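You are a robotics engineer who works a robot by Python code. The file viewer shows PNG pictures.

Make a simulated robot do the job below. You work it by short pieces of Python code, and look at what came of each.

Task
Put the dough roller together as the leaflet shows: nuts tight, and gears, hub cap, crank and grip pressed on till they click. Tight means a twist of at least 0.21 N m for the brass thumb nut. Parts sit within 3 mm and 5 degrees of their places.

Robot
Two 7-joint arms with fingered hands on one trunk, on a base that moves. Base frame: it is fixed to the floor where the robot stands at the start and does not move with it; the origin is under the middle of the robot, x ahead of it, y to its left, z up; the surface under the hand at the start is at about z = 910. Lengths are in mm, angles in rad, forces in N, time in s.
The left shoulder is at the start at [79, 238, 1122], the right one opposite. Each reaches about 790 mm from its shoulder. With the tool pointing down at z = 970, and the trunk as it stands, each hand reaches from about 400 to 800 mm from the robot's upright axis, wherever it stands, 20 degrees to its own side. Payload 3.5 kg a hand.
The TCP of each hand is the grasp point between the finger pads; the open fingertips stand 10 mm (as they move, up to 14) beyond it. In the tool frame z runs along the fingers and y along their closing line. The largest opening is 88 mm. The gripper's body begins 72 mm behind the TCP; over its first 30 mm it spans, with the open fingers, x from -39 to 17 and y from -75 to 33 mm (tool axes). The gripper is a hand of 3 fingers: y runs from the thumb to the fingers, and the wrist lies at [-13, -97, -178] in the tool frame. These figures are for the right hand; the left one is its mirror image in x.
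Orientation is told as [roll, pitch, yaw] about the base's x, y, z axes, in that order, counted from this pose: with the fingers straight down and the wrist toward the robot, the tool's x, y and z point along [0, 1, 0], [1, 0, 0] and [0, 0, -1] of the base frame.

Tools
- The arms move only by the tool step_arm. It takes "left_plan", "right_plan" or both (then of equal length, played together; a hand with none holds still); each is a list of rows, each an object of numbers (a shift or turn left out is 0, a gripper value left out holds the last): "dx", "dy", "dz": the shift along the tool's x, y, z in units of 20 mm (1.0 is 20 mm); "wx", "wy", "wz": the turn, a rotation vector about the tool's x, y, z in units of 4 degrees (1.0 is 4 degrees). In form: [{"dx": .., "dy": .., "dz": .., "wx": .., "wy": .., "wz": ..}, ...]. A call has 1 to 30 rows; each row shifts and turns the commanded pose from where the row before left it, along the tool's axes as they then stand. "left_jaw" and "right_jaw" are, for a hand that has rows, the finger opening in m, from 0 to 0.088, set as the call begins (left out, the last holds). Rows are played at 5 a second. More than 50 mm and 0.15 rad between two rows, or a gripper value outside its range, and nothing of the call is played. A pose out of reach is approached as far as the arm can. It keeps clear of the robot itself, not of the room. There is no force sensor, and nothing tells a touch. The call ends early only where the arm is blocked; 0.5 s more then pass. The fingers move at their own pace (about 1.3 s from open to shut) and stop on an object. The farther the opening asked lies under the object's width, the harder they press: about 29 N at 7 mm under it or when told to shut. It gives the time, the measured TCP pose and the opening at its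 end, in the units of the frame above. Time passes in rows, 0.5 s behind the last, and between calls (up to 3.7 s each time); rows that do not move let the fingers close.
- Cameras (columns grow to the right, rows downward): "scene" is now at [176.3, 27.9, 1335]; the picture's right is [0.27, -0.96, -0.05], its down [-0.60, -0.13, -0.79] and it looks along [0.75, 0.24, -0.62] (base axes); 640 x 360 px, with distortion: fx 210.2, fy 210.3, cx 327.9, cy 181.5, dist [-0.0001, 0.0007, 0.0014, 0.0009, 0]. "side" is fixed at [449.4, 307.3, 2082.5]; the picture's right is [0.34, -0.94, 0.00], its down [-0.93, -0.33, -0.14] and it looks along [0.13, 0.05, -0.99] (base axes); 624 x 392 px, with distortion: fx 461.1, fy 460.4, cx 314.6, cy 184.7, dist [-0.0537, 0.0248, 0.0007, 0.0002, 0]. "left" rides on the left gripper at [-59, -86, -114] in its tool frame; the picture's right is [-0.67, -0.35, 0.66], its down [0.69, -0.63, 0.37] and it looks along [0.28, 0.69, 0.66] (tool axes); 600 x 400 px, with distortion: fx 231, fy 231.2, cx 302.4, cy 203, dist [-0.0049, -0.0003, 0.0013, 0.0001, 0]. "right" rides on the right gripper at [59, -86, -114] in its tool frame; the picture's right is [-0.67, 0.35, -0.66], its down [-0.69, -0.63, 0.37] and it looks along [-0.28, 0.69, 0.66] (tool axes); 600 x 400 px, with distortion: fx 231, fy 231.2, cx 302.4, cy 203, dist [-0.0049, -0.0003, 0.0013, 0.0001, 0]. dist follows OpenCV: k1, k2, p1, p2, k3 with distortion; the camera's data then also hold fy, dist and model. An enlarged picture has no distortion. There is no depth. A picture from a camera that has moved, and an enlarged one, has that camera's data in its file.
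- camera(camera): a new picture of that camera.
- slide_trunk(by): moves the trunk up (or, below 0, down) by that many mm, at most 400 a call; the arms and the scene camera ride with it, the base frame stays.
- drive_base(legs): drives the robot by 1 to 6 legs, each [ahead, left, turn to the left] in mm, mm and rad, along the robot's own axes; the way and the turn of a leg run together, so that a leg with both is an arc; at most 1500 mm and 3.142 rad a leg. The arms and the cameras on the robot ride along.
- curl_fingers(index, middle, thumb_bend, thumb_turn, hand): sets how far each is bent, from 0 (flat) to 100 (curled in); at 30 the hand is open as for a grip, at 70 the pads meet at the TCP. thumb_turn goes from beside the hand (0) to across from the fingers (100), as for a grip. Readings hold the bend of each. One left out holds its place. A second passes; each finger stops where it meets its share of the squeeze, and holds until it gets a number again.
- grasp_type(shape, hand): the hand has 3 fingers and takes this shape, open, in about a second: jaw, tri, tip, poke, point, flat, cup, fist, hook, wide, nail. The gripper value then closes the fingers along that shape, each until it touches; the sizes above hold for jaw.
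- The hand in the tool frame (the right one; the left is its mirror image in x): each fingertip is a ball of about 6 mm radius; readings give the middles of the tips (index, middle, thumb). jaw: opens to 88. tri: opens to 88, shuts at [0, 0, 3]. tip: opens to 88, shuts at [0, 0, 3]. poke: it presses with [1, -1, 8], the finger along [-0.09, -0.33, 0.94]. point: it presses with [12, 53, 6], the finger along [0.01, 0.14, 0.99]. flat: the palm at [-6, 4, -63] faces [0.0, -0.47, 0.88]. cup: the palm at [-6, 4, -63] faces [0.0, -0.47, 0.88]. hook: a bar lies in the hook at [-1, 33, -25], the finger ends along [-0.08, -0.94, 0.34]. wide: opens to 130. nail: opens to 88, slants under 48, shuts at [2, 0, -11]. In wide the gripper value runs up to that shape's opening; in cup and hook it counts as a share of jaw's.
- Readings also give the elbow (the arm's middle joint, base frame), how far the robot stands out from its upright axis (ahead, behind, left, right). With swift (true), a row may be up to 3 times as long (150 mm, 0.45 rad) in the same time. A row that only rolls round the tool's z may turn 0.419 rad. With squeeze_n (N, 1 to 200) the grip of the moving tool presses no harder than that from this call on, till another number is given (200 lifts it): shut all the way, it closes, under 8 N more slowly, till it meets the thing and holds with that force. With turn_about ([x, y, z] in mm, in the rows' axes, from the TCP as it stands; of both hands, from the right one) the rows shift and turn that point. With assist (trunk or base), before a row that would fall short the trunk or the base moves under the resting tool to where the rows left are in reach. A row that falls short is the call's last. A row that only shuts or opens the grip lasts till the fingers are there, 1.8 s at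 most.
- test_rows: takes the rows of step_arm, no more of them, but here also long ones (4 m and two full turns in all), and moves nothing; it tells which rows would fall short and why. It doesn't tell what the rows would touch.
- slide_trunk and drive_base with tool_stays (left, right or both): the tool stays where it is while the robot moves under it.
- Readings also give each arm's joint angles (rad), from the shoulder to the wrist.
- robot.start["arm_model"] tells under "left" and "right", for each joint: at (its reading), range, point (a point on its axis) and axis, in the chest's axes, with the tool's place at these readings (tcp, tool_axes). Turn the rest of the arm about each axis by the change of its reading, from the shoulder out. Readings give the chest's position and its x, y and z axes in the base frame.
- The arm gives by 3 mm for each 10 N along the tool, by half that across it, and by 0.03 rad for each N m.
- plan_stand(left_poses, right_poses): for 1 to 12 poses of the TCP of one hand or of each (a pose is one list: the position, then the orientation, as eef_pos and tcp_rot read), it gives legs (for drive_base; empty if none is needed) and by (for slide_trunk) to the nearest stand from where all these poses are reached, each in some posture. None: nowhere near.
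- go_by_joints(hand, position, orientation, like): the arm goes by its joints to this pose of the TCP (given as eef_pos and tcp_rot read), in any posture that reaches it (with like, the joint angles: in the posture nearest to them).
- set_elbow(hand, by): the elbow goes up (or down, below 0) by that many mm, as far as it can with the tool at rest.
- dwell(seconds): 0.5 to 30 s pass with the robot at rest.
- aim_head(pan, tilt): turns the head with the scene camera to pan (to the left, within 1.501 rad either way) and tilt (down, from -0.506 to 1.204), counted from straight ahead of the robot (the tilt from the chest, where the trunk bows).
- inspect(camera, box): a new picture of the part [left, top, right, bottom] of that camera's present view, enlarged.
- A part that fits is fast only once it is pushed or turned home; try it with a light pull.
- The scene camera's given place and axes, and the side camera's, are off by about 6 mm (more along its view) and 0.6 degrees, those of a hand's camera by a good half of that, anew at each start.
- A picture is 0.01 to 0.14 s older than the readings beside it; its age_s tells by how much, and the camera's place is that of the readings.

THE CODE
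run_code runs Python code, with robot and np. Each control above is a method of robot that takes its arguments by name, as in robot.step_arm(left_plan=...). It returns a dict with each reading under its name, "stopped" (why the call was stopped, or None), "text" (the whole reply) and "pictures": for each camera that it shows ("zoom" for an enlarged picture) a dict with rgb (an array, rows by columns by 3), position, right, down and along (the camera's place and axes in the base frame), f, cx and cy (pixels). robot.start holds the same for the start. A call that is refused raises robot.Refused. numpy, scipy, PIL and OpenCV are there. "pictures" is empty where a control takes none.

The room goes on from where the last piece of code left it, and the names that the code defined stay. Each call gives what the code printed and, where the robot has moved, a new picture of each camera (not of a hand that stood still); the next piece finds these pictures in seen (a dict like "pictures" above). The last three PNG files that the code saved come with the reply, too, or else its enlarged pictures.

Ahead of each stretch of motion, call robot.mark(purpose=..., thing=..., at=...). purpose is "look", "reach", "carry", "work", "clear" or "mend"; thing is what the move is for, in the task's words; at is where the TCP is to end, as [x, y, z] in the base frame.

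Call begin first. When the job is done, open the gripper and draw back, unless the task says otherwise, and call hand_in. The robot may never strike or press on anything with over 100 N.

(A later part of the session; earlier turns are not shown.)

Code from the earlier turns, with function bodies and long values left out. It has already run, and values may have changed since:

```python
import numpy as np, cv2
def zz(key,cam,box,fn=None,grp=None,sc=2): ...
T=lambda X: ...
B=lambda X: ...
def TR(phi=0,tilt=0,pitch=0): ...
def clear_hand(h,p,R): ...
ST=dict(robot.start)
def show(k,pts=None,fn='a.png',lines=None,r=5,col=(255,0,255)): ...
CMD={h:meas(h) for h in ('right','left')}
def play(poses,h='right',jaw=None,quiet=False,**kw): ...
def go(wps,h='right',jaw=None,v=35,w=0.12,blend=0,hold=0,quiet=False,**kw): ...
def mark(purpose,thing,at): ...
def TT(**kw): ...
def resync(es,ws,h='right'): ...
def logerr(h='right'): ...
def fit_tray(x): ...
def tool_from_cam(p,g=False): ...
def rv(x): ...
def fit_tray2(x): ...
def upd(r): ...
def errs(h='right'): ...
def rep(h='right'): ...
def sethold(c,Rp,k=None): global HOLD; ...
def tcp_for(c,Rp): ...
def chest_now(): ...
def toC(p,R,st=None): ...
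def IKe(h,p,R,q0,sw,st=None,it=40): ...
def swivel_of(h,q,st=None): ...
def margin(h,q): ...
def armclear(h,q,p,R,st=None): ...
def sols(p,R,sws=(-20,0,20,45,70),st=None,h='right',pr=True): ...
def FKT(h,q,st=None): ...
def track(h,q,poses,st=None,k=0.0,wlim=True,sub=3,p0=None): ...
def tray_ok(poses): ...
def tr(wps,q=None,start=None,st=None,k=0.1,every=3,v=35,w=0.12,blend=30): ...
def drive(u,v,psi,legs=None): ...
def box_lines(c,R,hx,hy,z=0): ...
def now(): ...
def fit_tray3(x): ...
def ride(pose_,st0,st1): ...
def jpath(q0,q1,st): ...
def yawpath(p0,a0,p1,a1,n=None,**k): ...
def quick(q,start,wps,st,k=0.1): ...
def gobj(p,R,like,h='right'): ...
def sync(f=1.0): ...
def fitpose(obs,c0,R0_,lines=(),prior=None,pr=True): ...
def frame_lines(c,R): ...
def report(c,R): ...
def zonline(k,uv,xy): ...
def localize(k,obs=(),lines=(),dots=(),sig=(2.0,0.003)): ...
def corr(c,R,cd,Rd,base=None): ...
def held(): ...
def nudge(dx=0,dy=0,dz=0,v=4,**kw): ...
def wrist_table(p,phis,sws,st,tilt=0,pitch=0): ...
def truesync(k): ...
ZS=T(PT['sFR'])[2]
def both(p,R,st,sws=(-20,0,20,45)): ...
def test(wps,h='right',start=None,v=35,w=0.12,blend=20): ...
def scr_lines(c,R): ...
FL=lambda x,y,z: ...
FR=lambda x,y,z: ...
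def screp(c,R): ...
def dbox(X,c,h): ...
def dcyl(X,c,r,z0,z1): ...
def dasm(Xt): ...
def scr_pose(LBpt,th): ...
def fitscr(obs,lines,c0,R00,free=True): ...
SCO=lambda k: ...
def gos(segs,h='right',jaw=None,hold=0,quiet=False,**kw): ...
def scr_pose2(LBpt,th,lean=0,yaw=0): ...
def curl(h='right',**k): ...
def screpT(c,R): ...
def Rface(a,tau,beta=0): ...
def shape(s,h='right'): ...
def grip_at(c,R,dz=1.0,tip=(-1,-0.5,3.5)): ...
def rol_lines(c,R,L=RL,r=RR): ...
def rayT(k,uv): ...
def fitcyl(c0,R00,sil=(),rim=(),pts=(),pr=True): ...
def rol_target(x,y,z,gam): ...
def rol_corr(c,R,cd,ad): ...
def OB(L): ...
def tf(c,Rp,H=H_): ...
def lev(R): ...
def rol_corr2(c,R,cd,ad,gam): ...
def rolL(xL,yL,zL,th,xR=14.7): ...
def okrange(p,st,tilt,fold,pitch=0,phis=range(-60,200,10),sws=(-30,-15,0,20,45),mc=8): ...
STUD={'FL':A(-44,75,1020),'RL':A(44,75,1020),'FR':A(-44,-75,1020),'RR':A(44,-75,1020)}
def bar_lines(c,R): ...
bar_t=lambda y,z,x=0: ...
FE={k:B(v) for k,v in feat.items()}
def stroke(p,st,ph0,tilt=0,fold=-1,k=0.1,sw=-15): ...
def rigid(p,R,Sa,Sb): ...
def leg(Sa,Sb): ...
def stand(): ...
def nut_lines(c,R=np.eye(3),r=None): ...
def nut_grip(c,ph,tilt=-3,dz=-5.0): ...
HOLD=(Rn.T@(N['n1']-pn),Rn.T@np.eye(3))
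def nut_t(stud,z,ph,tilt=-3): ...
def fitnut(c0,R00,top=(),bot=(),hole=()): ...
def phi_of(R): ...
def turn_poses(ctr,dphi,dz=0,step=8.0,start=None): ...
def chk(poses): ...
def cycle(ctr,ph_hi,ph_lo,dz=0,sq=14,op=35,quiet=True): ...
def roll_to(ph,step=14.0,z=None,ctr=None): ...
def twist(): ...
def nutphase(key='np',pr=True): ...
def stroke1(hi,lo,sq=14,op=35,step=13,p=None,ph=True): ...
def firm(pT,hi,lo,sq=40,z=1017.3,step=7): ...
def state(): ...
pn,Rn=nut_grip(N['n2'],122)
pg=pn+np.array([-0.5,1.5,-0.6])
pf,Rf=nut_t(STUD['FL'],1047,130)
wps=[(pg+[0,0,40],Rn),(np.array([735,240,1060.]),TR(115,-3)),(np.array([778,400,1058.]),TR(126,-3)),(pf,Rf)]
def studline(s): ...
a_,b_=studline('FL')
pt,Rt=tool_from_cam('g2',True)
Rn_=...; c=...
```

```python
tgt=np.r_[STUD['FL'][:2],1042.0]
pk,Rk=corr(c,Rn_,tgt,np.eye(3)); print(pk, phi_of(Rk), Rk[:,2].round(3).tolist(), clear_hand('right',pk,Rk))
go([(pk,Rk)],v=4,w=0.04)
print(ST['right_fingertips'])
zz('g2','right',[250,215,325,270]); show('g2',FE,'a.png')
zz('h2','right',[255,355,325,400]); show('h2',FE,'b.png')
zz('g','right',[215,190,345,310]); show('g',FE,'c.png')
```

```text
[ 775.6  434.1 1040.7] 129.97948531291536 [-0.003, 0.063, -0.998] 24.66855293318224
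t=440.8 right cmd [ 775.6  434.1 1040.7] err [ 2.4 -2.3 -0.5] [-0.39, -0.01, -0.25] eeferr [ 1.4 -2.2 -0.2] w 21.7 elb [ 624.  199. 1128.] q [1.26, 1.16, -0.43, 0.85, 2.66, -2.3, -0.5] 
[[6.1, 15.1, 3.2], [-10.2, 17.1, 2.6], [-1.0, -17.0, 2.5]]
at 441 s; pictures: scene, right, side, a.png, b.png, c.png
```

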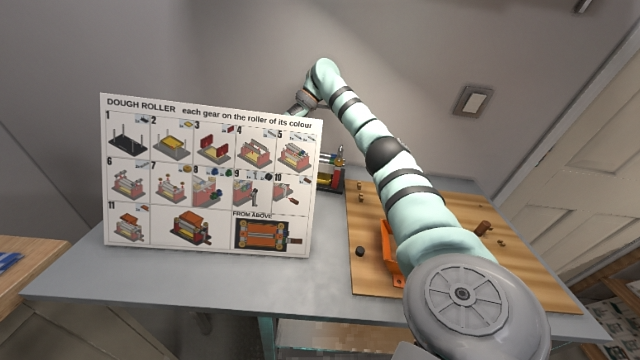

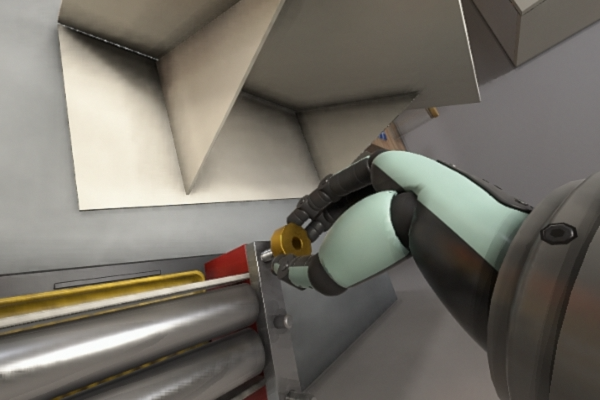

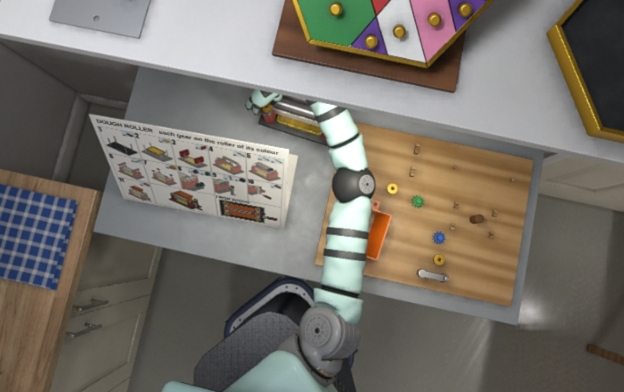

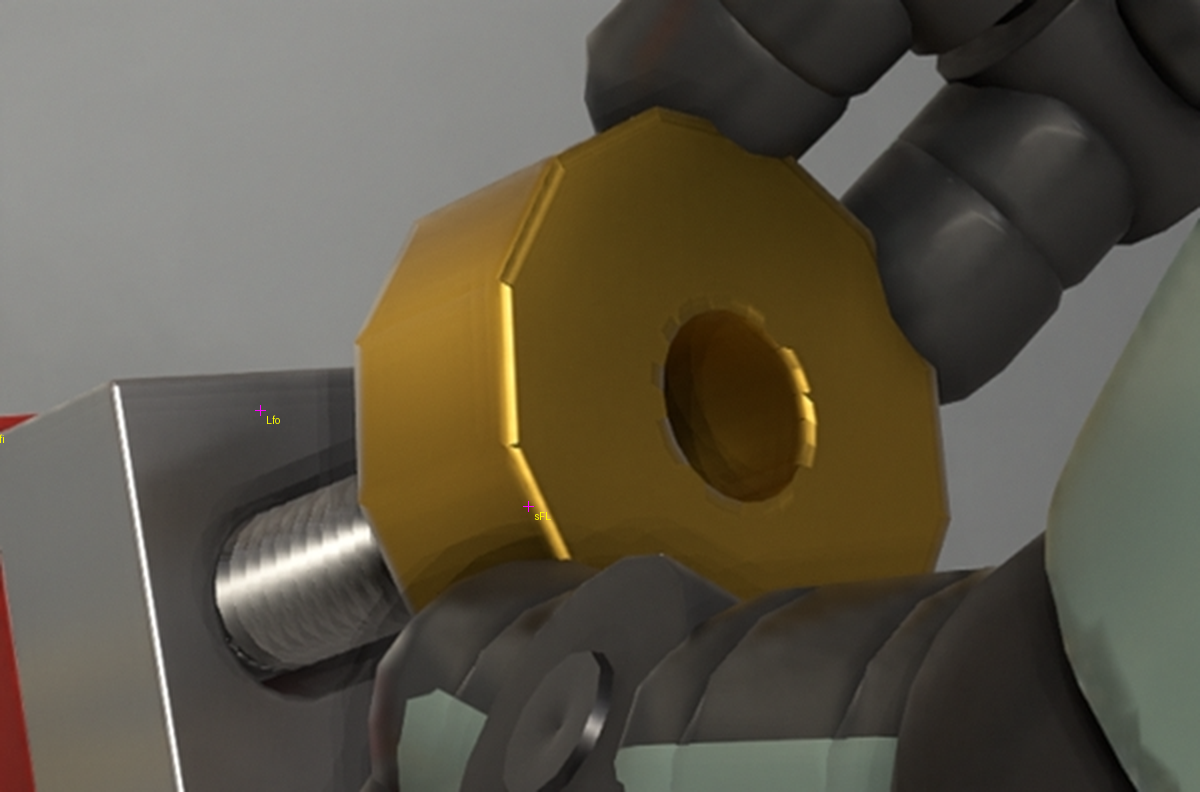

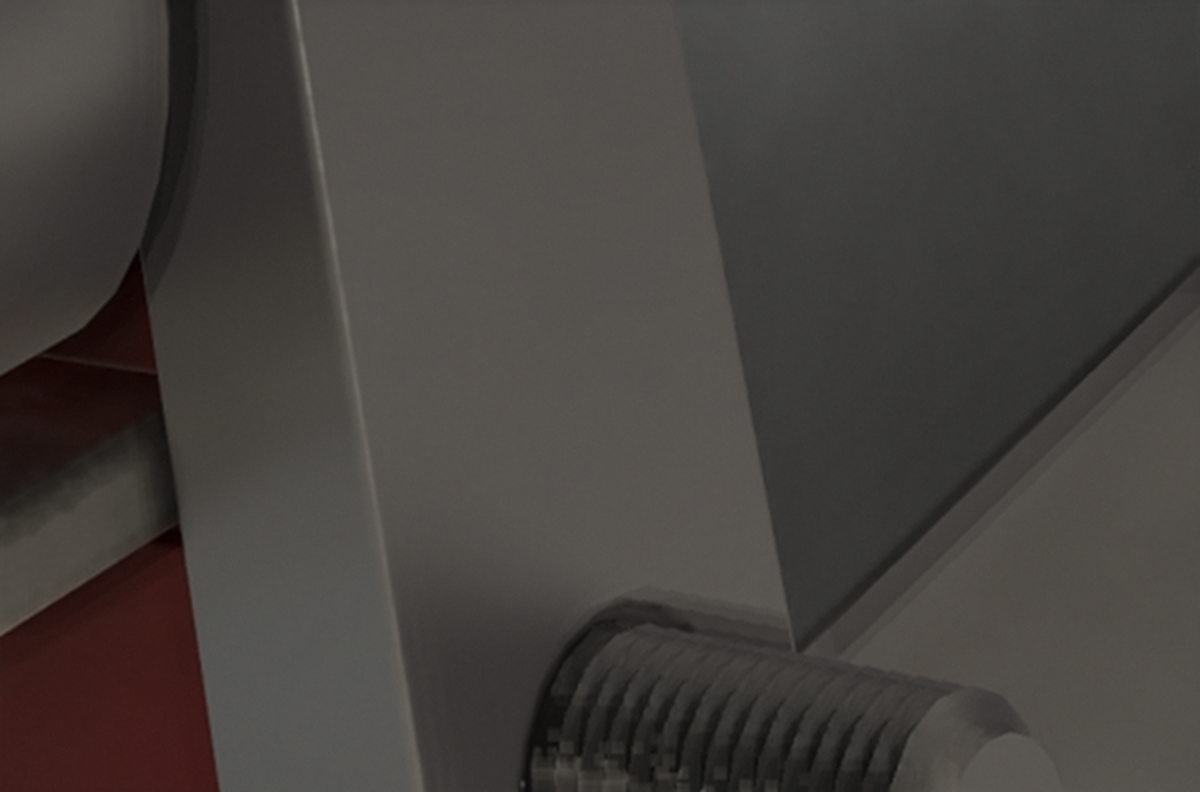

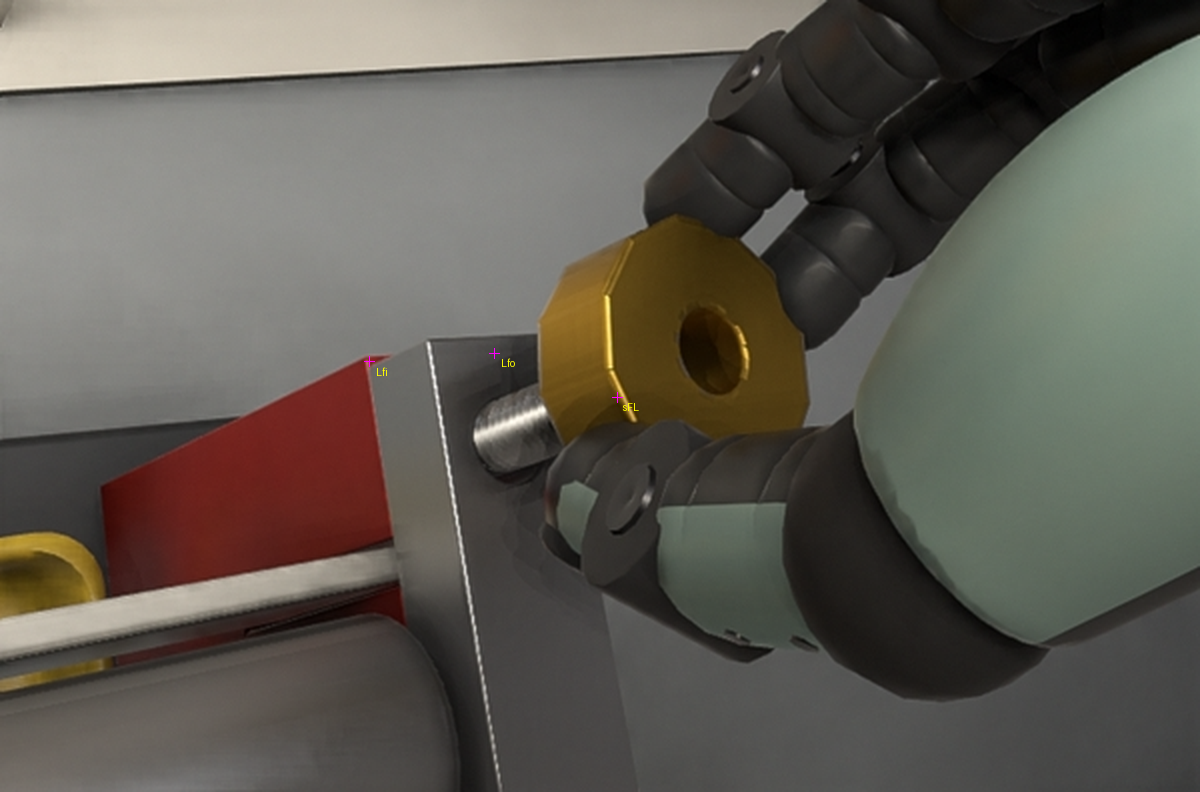

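```python
hold_c=Rt.T@(c-pt); hold_R=Rt.T@Rn_
localize('g2',[('h2',(1000,838),T(FE['sRL'])),('g',(367,358),T(FE['Lfi'])),('g',(102,487),T(FE['Lfi'])-[0,0,70])],lines=[('g2',(297,585),a_,b_),('g2',(375,555),a_,b_)])
pt,Rt=tool_from_cam('g2',True); print('true-cmd',pt-CMD['right'][0])
c=pt+Rt@hold_c; Rn_=Rt@hold_R
print('nut',c,'off',c-STUD['FL'],'axis',Rn_[:,2].round(3).tolist())
show('g2',FE,'a.png',lines=nut_lines(c,Rn_)+[[B(a_),B(b_+[0,0,14])]])
```

```text
loc [0.4 0.1 0. ] [-0.0, -0.0, -0.05] res [-0.  0.  1.  0. -0.  0. -0.  0.]
true-cmd [ 2.9 -2.2 -0.4]
nut [ 778.9  433.3 1041.7] off [-0.6  1.  21.7] axis [0.002, -0.0, 1.0]
at 441 s; pictures: a.png
```

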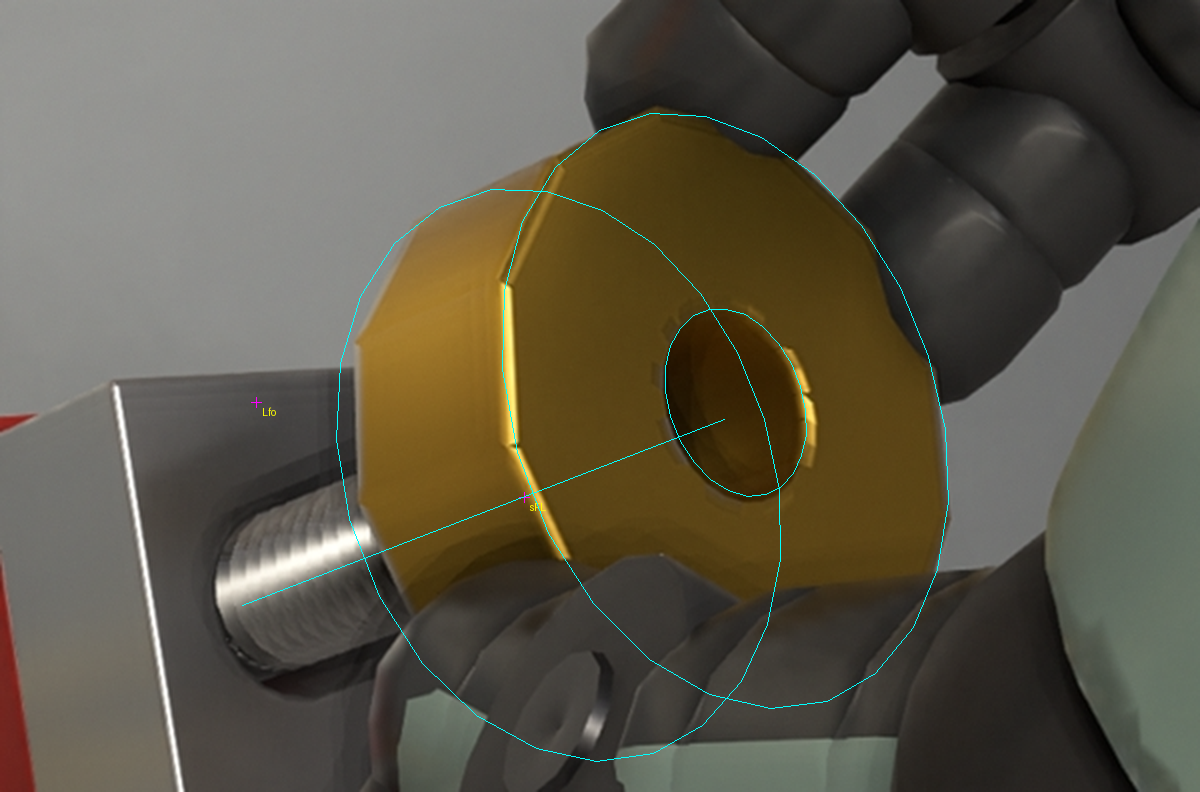

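```python
pk,Rk=CMD['right']; p1=pk+[0.6,-0.6,-1]
go([(p1,Rk),(p1+[0,0,-8],Rk)],v=3)
print(ST['right_fingertips'])
zz('g2','right',[250,215,325,270]); pt,Rt=tool_from_cam('g2',True); c=pt+Rt@hold_c; print(c,c-STUD['FL']); show('g2',FE,'a.png',lines=nut_lines(c,Rt@hold_R))
```

```text
t=442.1 right cmd [ 776.2  433.5 1031.7] err [ 0.8 -0.7  0.3] [-0.2, -0.01, -0.21] eeferr [-1.1 -1.6  1.3] w 22.2 elb [ 623.  193. 1119.] q [1.24, 1.16, -0.42, 0.87, 2.65, -2.27, -0.52] 
[[4.8, 15.2, 3.8], [-9.3, 15.1, 3.3], [-1.4, -18.0, 2.1]]
[ 777.4  434.1 1033.4] [-2.1  1.9 13.4]
at 442 s; pictures: scene, right, side, a.png
```

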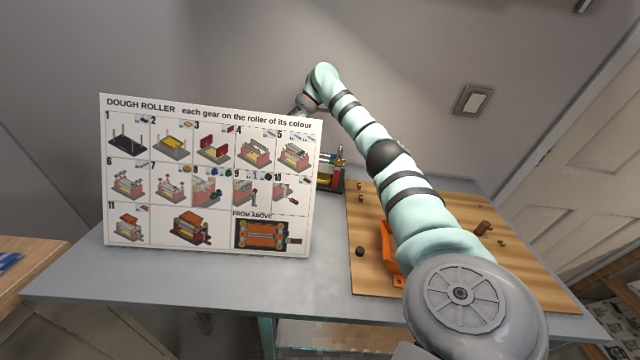

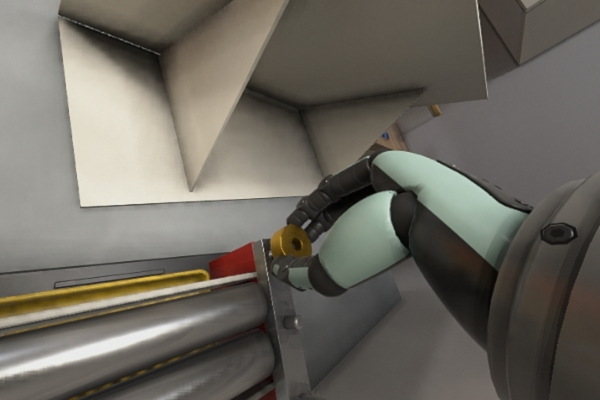

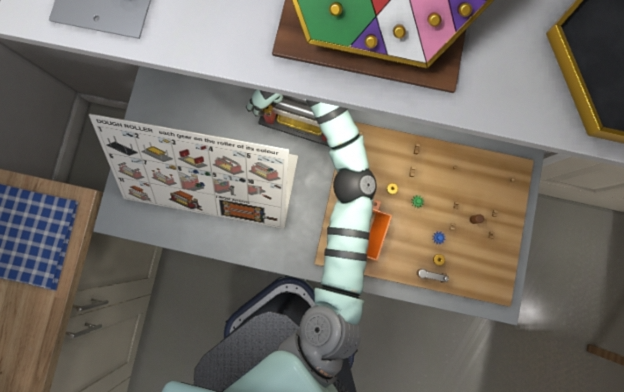

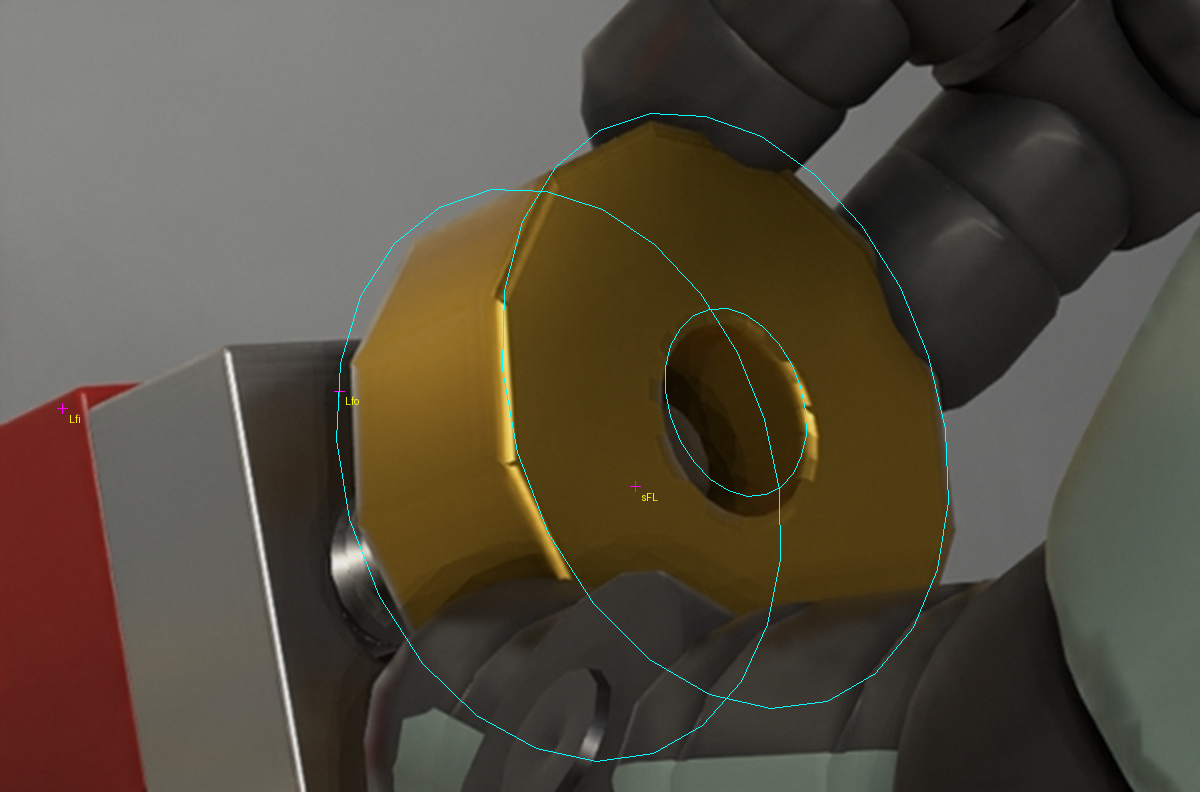

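```python
pk,Rk=CMD['right']
go([(pk+[0.6,-0.5,-7.3],Rk)],v=3)
print(ST['right_fingertips'])
zz('g2','right',[250,215,325,270]); pt,Rt=tool_from_cam('g2',True); c=pt+Rt@hold_c; print(c,c-STUD['FL']); show('g2',FE,'a.png',lines=nut_lines(c,Rt@hold_R))
for ph in range(50,146,5): print(ph, round(clear_hand('right',np.r_[STUD['FL'][:2],1019],TR(ph,0))),end=' | ')
```

```text
t=443.1 right cmd [ 776.8  433.  1024.4] err [-0.1 -0.   0.9] [-0.23, 0.06, -0.21] eeferr [-0.6 -1.4  0. ] w 23.2 elb [ 623.  191. 1116.] q [1.22, 1.16, -0.41, 0.88, 2.63, -2.26, -0.53] 
[[4.8, 15.2, 3.8], [-9.3, 15.1, 3.3], [1.2, -17.6, 1.7]]
[ 777.1  434.3 1026.7] [-2.4  2.   6.7]
50 6 | 55 9 | 60 12 | 65 16 | 70 21 | 75 26 | 80 32 | 85 39 | 90 46 | 95 54 | 100 63 | 105 56 | 110 48 | 115 41 | 120 34 | 125 27 | 130 21 | 135 16 | 140 11 | 145 7 |
at 443 s; pictures: scene, right, side, a.png
```

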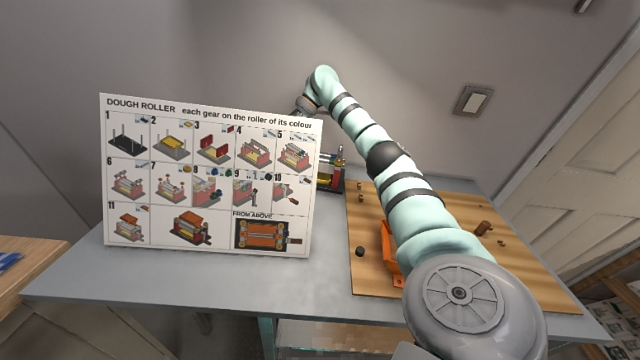

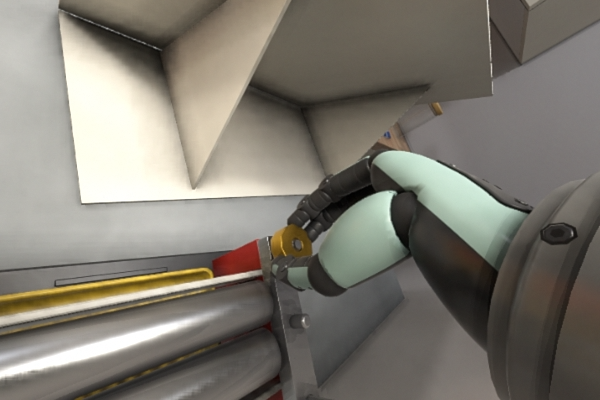

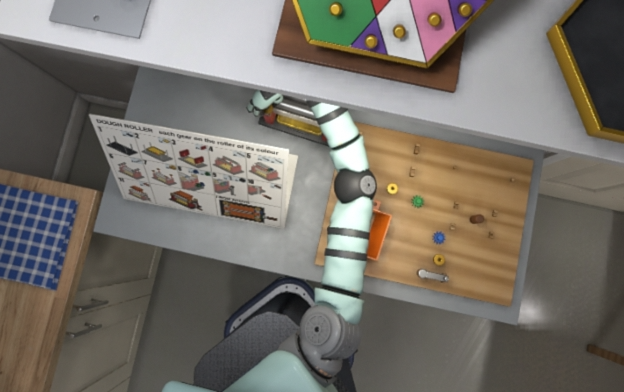

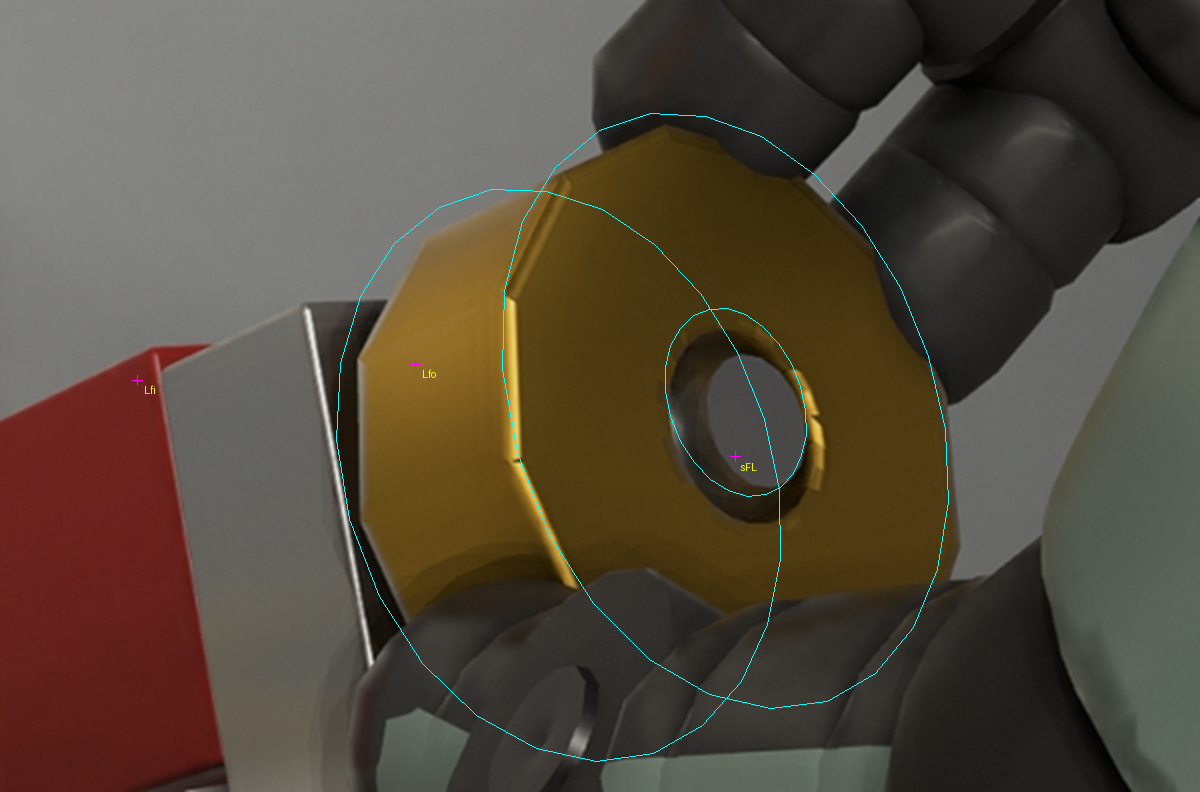

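```python
localize('g2',[('g2',(153,348),T(FE['Lfi'])),('g2',(755,420),T(FE['sFL']))])
pt,Rt=tool_from_cam('g2',True); off=pt-CMD['right'][0]; print('true-cmd',off)
ctr=STUD['FL'][:2]-off[:2]; print(ctr, ctr-STUD['FL'][:2])
ps=turn_poses(ctr,-68,dz=-1.2,step=10); chk(ps)
nutphase()
mark('work','brass nut (front left)',ps[-1][0])
play(ps,squeeze_n=14)
state()
```

```text
loc [ 1.2 -0.2 -1.6] [-0.0, 0.03, -0.04] res [ 0. -0. -0.  0.]
true-cmd [ 1.1 -0.2 -0.7]
[778.4 432.4] [-1.1  0.2]
every row is in reach | clr 8 e 0.0 [0.87, 1.44, -0.38, 1.61, 1.8, -1.37, 0.52]
   nut: world phase 25.1 tool phase 15.4 in tool [-2.5  1.  -0.2] med res 3.7
t=445.0 right cmd [ 778.4  434.2 1023.2] err [ 0.9 -0.6  2.5] [0.24, -0.33, -0.5] eeferr [-2.6 -0.7  2.3] w 21.4 elb [ 609.   89. 1121.] q [0.86, 1.46, -0.37, 1.62, 1.81, -1.38, 0.53] 
21.4 [[4.7, 16.5, 2.3], [-9.9, 15.0, 2.7], [0.6, -17.0, 1.6]] tw -2.1 err tool [-1.2 -0.  -2.4] [ 0.2 -0.3 -0.5] -0.54
   nut: world phase 20.0 tool phase 18.5 in tool [-2.9  0.3 -0.9] med res 3.8
at 445 s; pictures: scene, right, side, 942_zoom.png, 945_zoom.png
```

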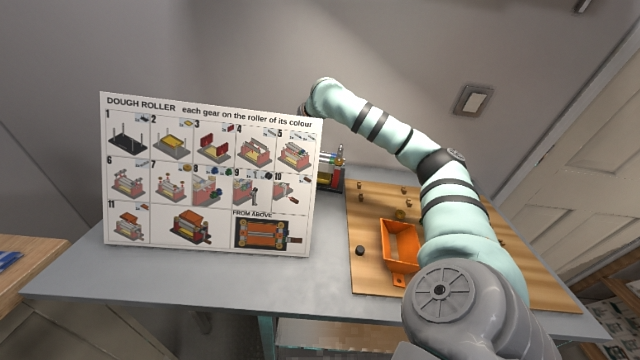

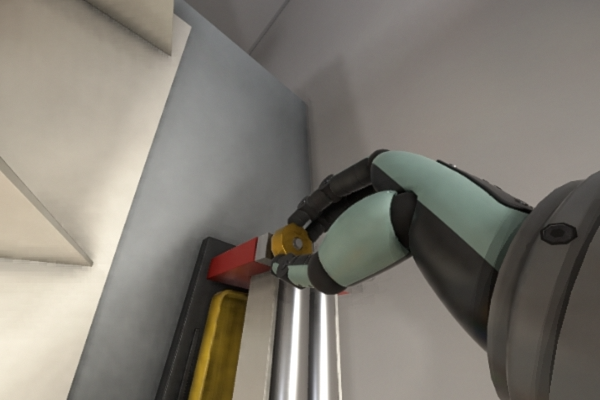

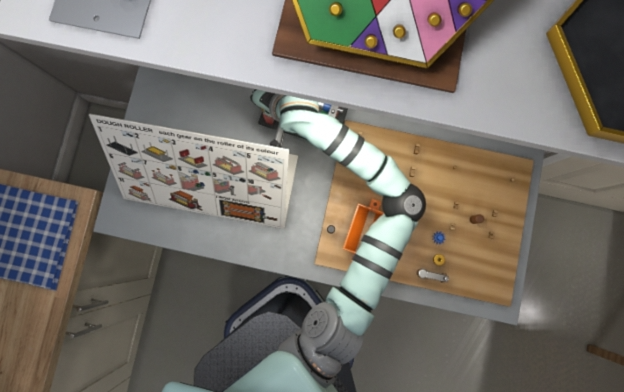

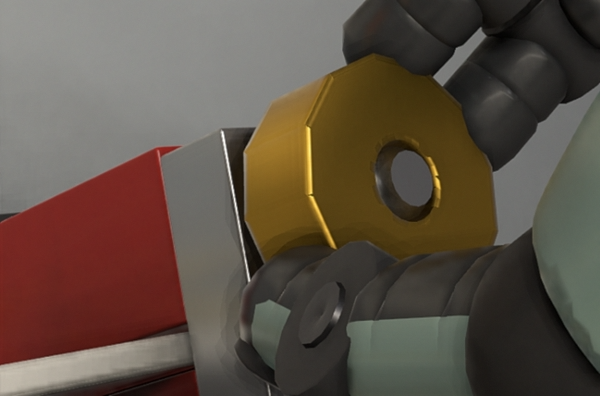

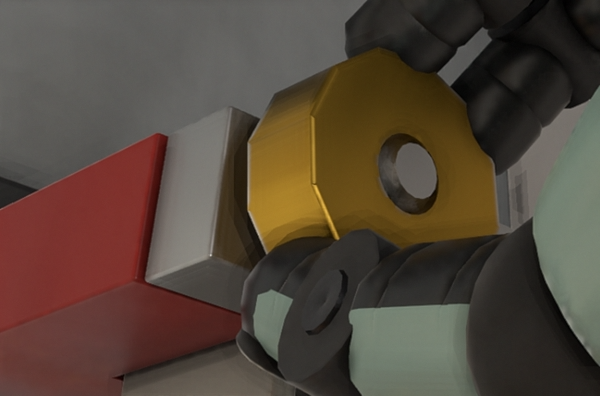

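```python
def strokes(ctr,hi,lo,n,sq=14,step=13,ph=False,lim=6):
    global CUM
    for i in range(n):
        z=1022.3-min(1,CUM/1200)*3.6
        stroke1(hi,lo,sq=sq,step=step,p=np.array([ctr[0],ctr[1],z]),ph=ph); CUM+=hi-lo-2
        if abs(twist())>lim: print('twist!'); break
    print('cum',CUM)
CUM=65
p_=np.r_[ctr,1022.]
chk([(p_,TR(a,0)) for a in list(range(70,138,13))+[137]+list(range(124,60,-13))+[61]])
strokes(ctr,137,61,3,ph=True)
```

```text
every row is in reach | clr 11 e 0.0 [0.94, 1.45, -0.45, 1.56, 1.88, -1.42, 0.53]
Traceback (most recent call last):
  File "code268", line 11, in <module>
    strokes(ctr,137,61,3,ph=True)
    ~~~~~~~^^^^^^^^^^^^^^^^^^^^^^
  File "code268", line 5, in strokes
    stroke1(hi,lo,sq=sq,step=step,p=np.array([ctr[0],ctr[1],z]),ph=ph); CUM+=hi-lo-2
    ~~~~~~~^^^^^^^^^^^^^^^^^^^^^^^^^^^^^^^^^^^^^^^^^^^^^^^^^^^^^^^^^^^
  File "code246", line 5, in stroke1
    play([CMD['right']]+ps,jaw=op,quiet=True)
    ~~~~^^^^^^^^^^^^^^^^^^^^^^^^^^^^^^^^^^^^^
  File "code20", line 41, in play
    r=upd(robot.step_arm(**a,**kw)); CMD[h]=ch[-1]; GID[h]+=1; GID['scene']+=1
          ~~~~~~~~~~~~~~^^^^^^^^^^
Refused: row 2 steps farther than a row can; nothing moved
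at 445 s; pictures: scene, side
```

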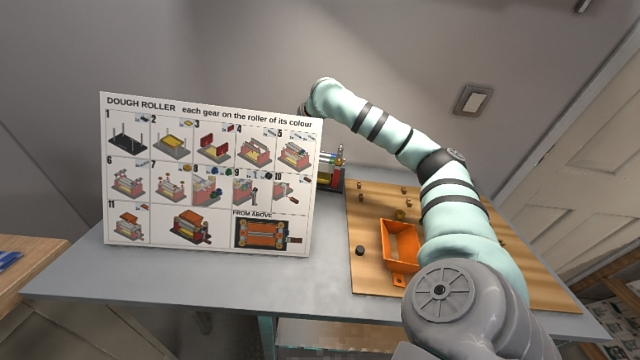

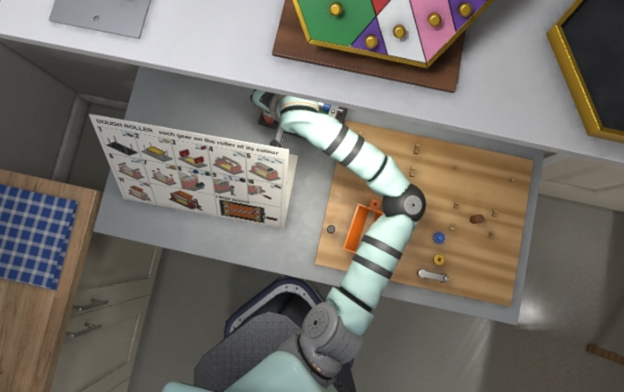

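```python
def stroke1(hi,lo,sq=14,op=35,step=13,p=None,ph=True):
    ps=roll_to(hi,18)
    if p is not None:   # shift on the first row of the way back
        cur=phi_of(CMD['right'][1]); d=7 if abs(CMD['right'][1][2,2])>np.cos(np.radians(4.5)) else 5
        ps=[(np.array(p,float),TR(cur+d,0))]; n=int(np.ceil((hi-cur-d)/18+0.5)); s=np.cumsum([1]*(n-1)+[0.5]); ps+=[(np.array(p,float),TR(cur+d+(hi-cur-d)*t/s[-1],0)) for t in s]
    play([CMD['right']]+ps,jaw=op,quiet=True)
    play([CMD['right']]*2+roll_to(lo,step),jaw=10,squeeze_n=sq,quiet=True)
    e=errs(); print(round(ST['t'],1),ST['right_gripper_width'],ST['right_fingertips'],'tw',twist(),e[0],np.round(e[1],1))
    if ph: nutphase()
strokes(ctr,137,61,3,ph=True)
```

```text
450.5 21.2 [[4.9, 15.6, 3.1], [-9.4, 16.1, 3.1], [-1.4, -17.2, 1.7]] tw 2.0 [-0.5 -0.1  0.6] [ 0.1 -0.1 -0.3]
   nut: world phase 8.7 tool phase 8.0 in tool [-1.2  1.9 -3. ] med res 1.7
456.0 22.2 [[4.8, 16.0, 3.1], [-10.5, 15.9, 3.6], [-1.3, -16.3, 2.4]] tw 0.8 [ 1.7  0.2 -0.2] [ 0.2 -0.  -0.3]
   nut: world phase 25.1 tool phase 24.4 in tool [-0.4  2.1 -3.3] med res 1.3
461.6 21.0 [[5.1, 16.4, 3.3], [-8.5, 15.8, 2.7], [-0.8, -17.2, 1.7]] tw 1.9 [-0.4  0.6  0.3] [ 0.1  0.1 -0.4]
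   nut: world phase 10.3 tool phase 9.7 in tool [-1.   2.2 -3.1] med res 1.5
cum 287
at 462 s; pictures: scene, right, side, 953_zoom.png, 957_zoom.png, 961_zoom.png
```

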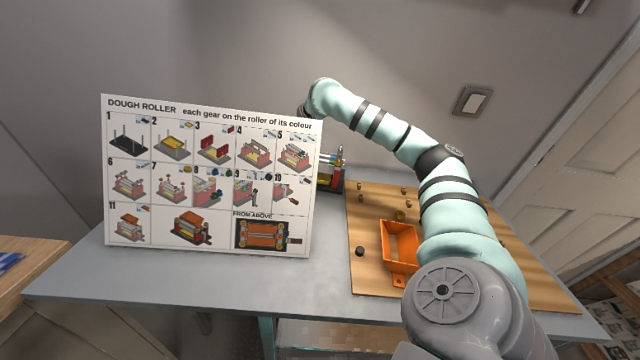

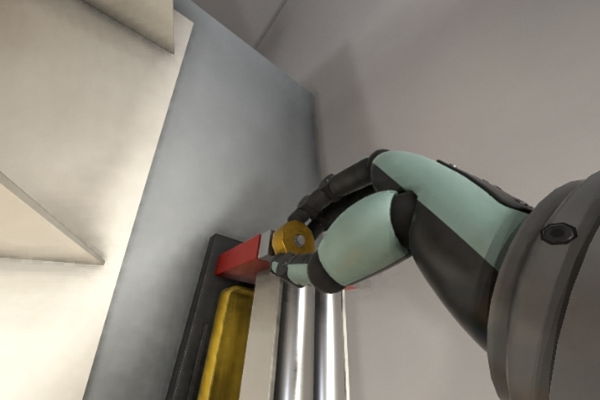

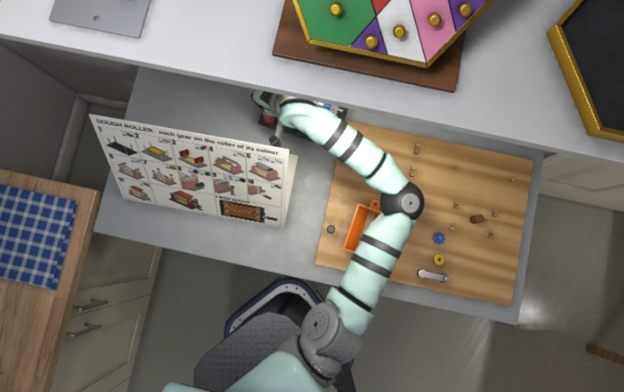

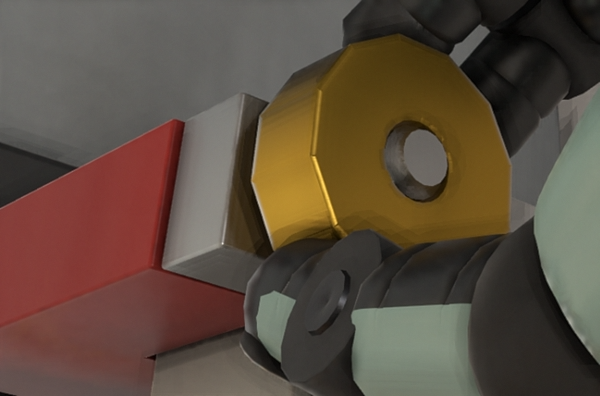

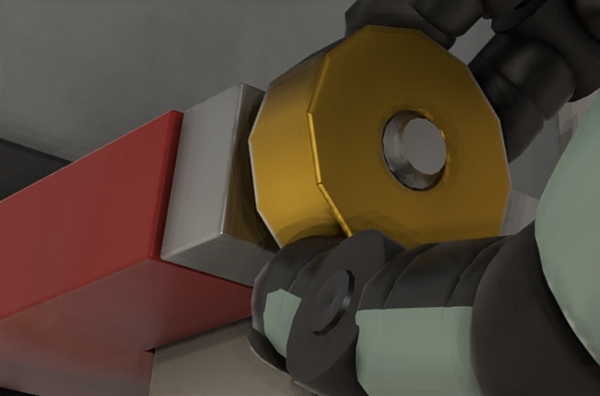

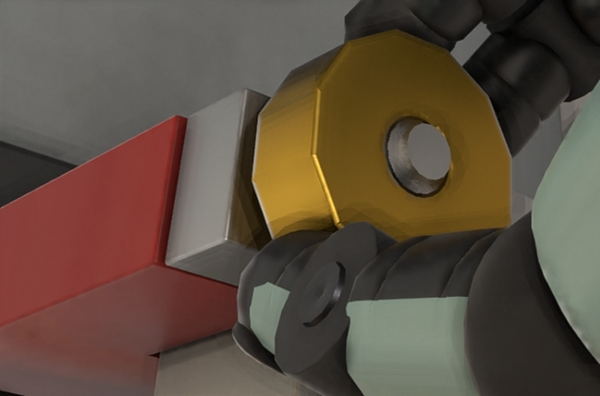

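```python
strokes(ctr,137,61,12,ph=False)
state()
```

```text
467.7 23.0 [[6.4, 17.0, 3.6], [-9.8, 17.2, 3.3], [2.5, -16.2, 2.0]] tw -3.8 [0.3 0.4 0.5] [0.1 0.1 0. ]
473.8 21.7 [[5.3, 17.7, 2.8], [-10.2, 16.0, 3.2], [1.5, -17.0, 1.7]] tw -3.3 [-0.5  0.  -0.6] [ 0.   0.1 -0.2]
479.4 21.7 [[6.0, 16.1, 3.0], [-8.9, 17.1, 3.1], [-0.7, -15.7, 2.0]] tw 2.2 [ 0.4 -0.2 -0.3] [-0.  -0.2 -0.2]
484.9 20.8 [[4.7, 18.4, 4.2], [-9.1, 16.0, 2.9], [-0.4, -15.6, 1.6]] tw 0.3 [ 1.3 -1.2  0.2] [ 0.1 -0.2 -0.3]
490.2 21.2 [[5.1, 17.4, 2.6], [-10.0, 16.6, 3.3], [1.0, -16.0, 2.2]] tw -2.5 [-0.1 -1.6  0.7] [ 0.3 -0.3 -0.6]
495.6 21.4 [[5.2, 17.2, 3.0], [-9.7, 15.8, 3.1], [0.9, -16.9, 1.8]] tw -2.0 [ 1.9 -0.7 -0.3] [ 0.  -0.4 -0.4]
501.1 19.5 [[5.0, 15.8, 4.5], [-10.5, 15.8, 3.7], [0.3, -16.6, 1.7]] tw -1.9 [ 1.1 -0.   1.2] [-0.  -0.  -0.3]
506.5 21.8 [[4.6, 17.5, 2.7], [-9.0, 16.9, 2.8], [-0.2, -16.0, 1.9]] tw 0.0 [ 0.5 -2.  -0.6] [-0.   0.1 -0.2]
511.8 20.7 [[4.4, 17.6, 2.2], [-10.9, 16.1, 3.2], [0.7, -15.8, 2.4]] tw -3.4 [0.4 0.8 1.1] [ 0.4  0.  -0.3]
518.0 22.3 [[4.2, 17.3, 2.4], [-8.8, 15.7, 2.8], [0.4, -17.9, 2.5]] tw -1.2 [ 1.4 -0.  -0.7] [ 0.1  0.  -0.4]
524.0 21.8 [[6.3, 16.2, 3.1], [-9.2, 17.2, 2.5], [-1.6, -16.2, 1.5]] tw 3.7 [-0.7  0.1 -0.5] [ 0.  -0.3 -0.3]
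529.3 21.5 [[5.8, 16.5, 3.0], [-10.1, 15.5, 3.4], [-0.2, -16.0, 1.9]] tw 0.1 [-0.  -0.4 -0.7] [ 0.3 -0.1 -0.3]
cum 1175
21.5 [[5.8, 16.5, 3.0], [-10.1, 15.5, 3.4], [-0.2, -16.0, 1.9]] tw 0.1 err tool [-0.1 -0.3  0.7] [ 0.3 -0.1 -0.3] -0.35
   nut: world phase 5.9 tool phase 5.2 in tool [-1.   2.6 -2.3] med res 1.1
at 529 s; pictures: scene, side, 999_zoom.png
```

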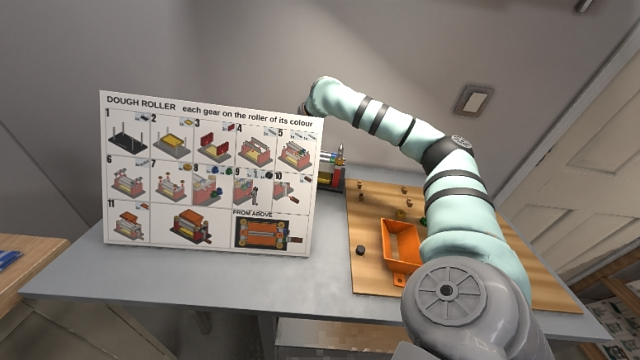

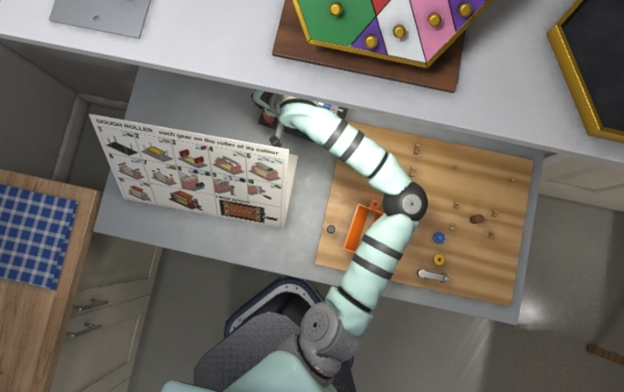

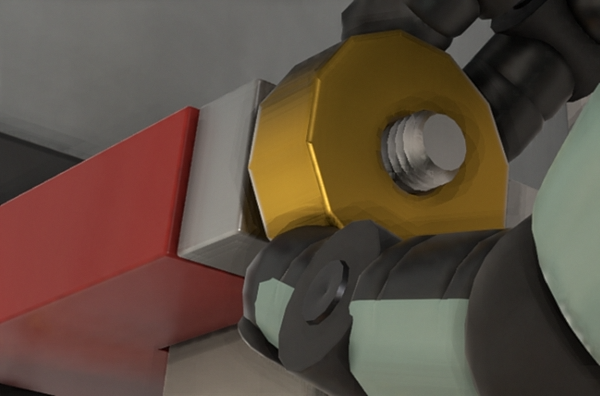

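```python
strokes(ctr,137,61,2,sq=18,ph=True)
```

```text
534.9 19.0 [[4.3, 16.6, 4.4], [-10.1, 15.2, 3.4], [0.2, -15.6, 1.8]] tw -2.0 [ 0.5 -0.2 -0. ] [-0.  -0.3 -0.5]
   nut: world phase 16.0 tool phase 15.4 in tool [-1.3  1.8 -3.1] med res 1.7
540.5 21.4 [[5.0, 15.5, 2.5], [-8.6, 16.8, 2.9], [0.2, -17.4, 2.5]] tw 0.0 [-0.7  1.8  0.4] [ 0.2 -0.  -0.5]
   nut: world phase 9.8 tool phase 9.3 in tool [-2.   2.1 -2.6] med res 1.8
cum 1323
at 540 s; pictures: scene, side, 1004_zoom.png, 1008_zoom.png
```

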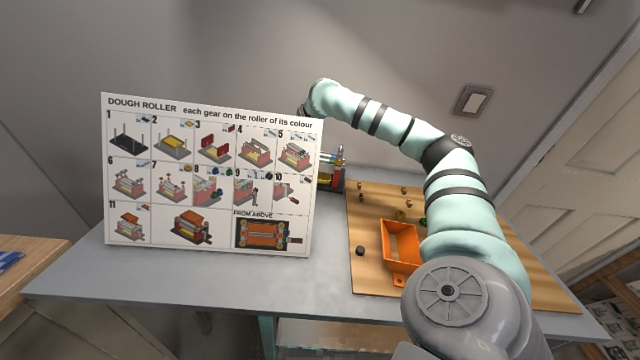

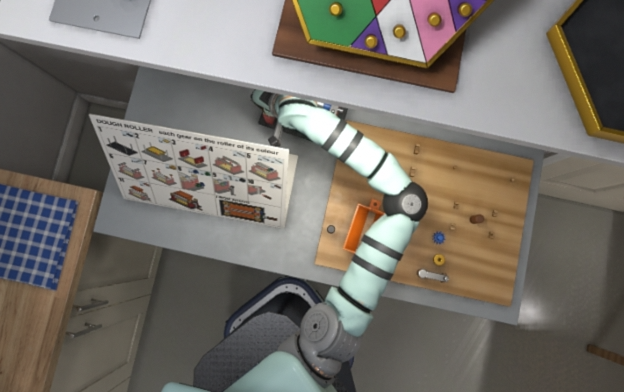

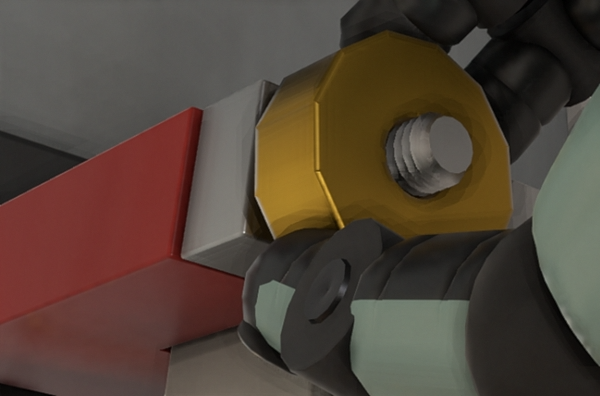

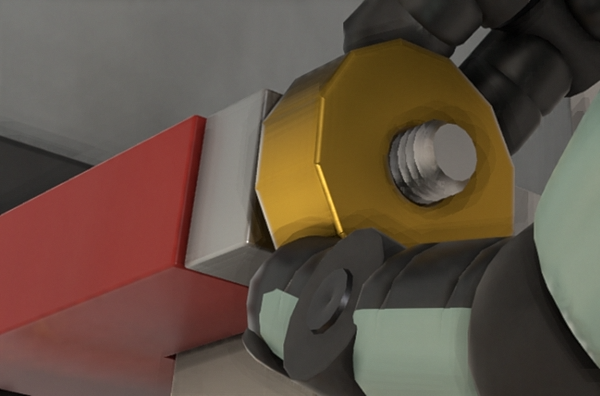

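```python
firm(ctr,118,83,z=1017.8)
```

```text
19.1 [[6.4, 16.6, 2.7], [-9.6, 14.8, 3.5], [0.1, -16.2, 1.5]] 0.5 yaw err -0.4 -0.28
   nut: world phase 10.3 tool phase 12.7 in tool [-0.3  2.5 -3.6] med res 2.5
17.6 [[7.0, 16.4, 3.7], [-8.4, 15.2, 3.0], [-2.5, -16.1, 2.1]] 6.8 yaw err -0.32 -0.4
   nut: world phase 19.9 tool phase 27.2 in tool [ 0.7  1.6 -3.9] med res 1.5
at 546 s; pictures: scene, right, side, 1013_zoom.png, 1016_zoom.png
```

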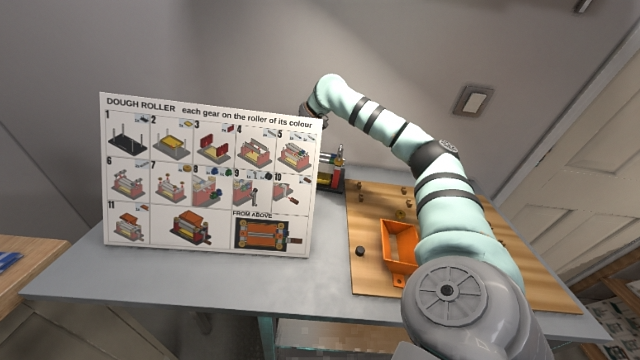

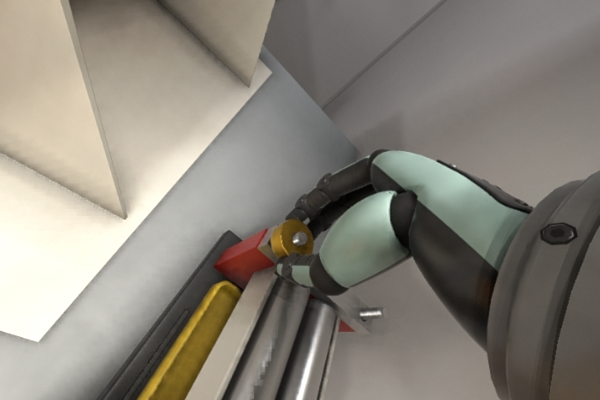

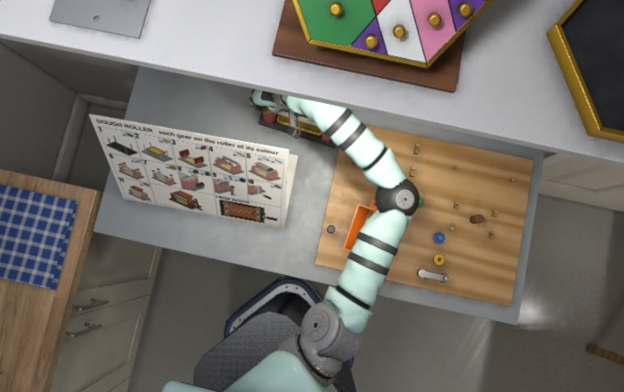

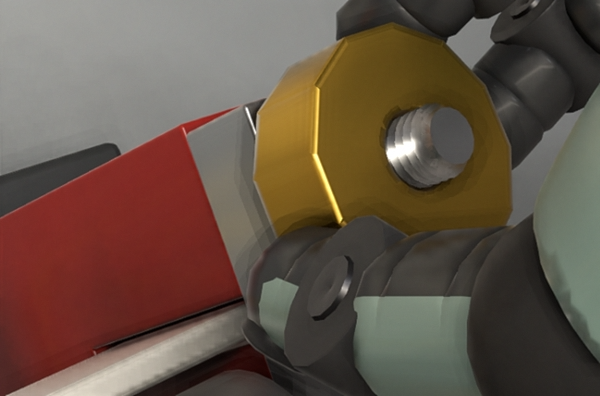

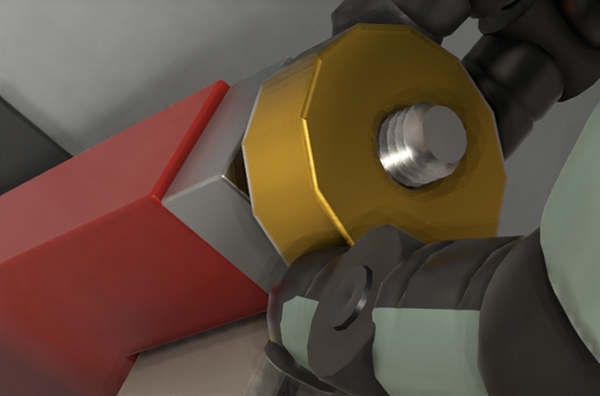

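```python
play(roll_to(62,7),quiet=True); state()
```

```text
16.6 [[6.8, 15.3, 2.5], [-8.4, 15.2, 3.0], [-5.7, -14.6, 2.0]] tw 13.0 err tool [-2.   0.  -0.2] [ 0.2 -0.  -0. ] -0.03
   nut: world phase 13.4 tool phase 11.4 in tool [-0.2  1.9 -3.9] med res 1.2
at 548 s; pictures: scene, right, side, 1020_zoom.png
```

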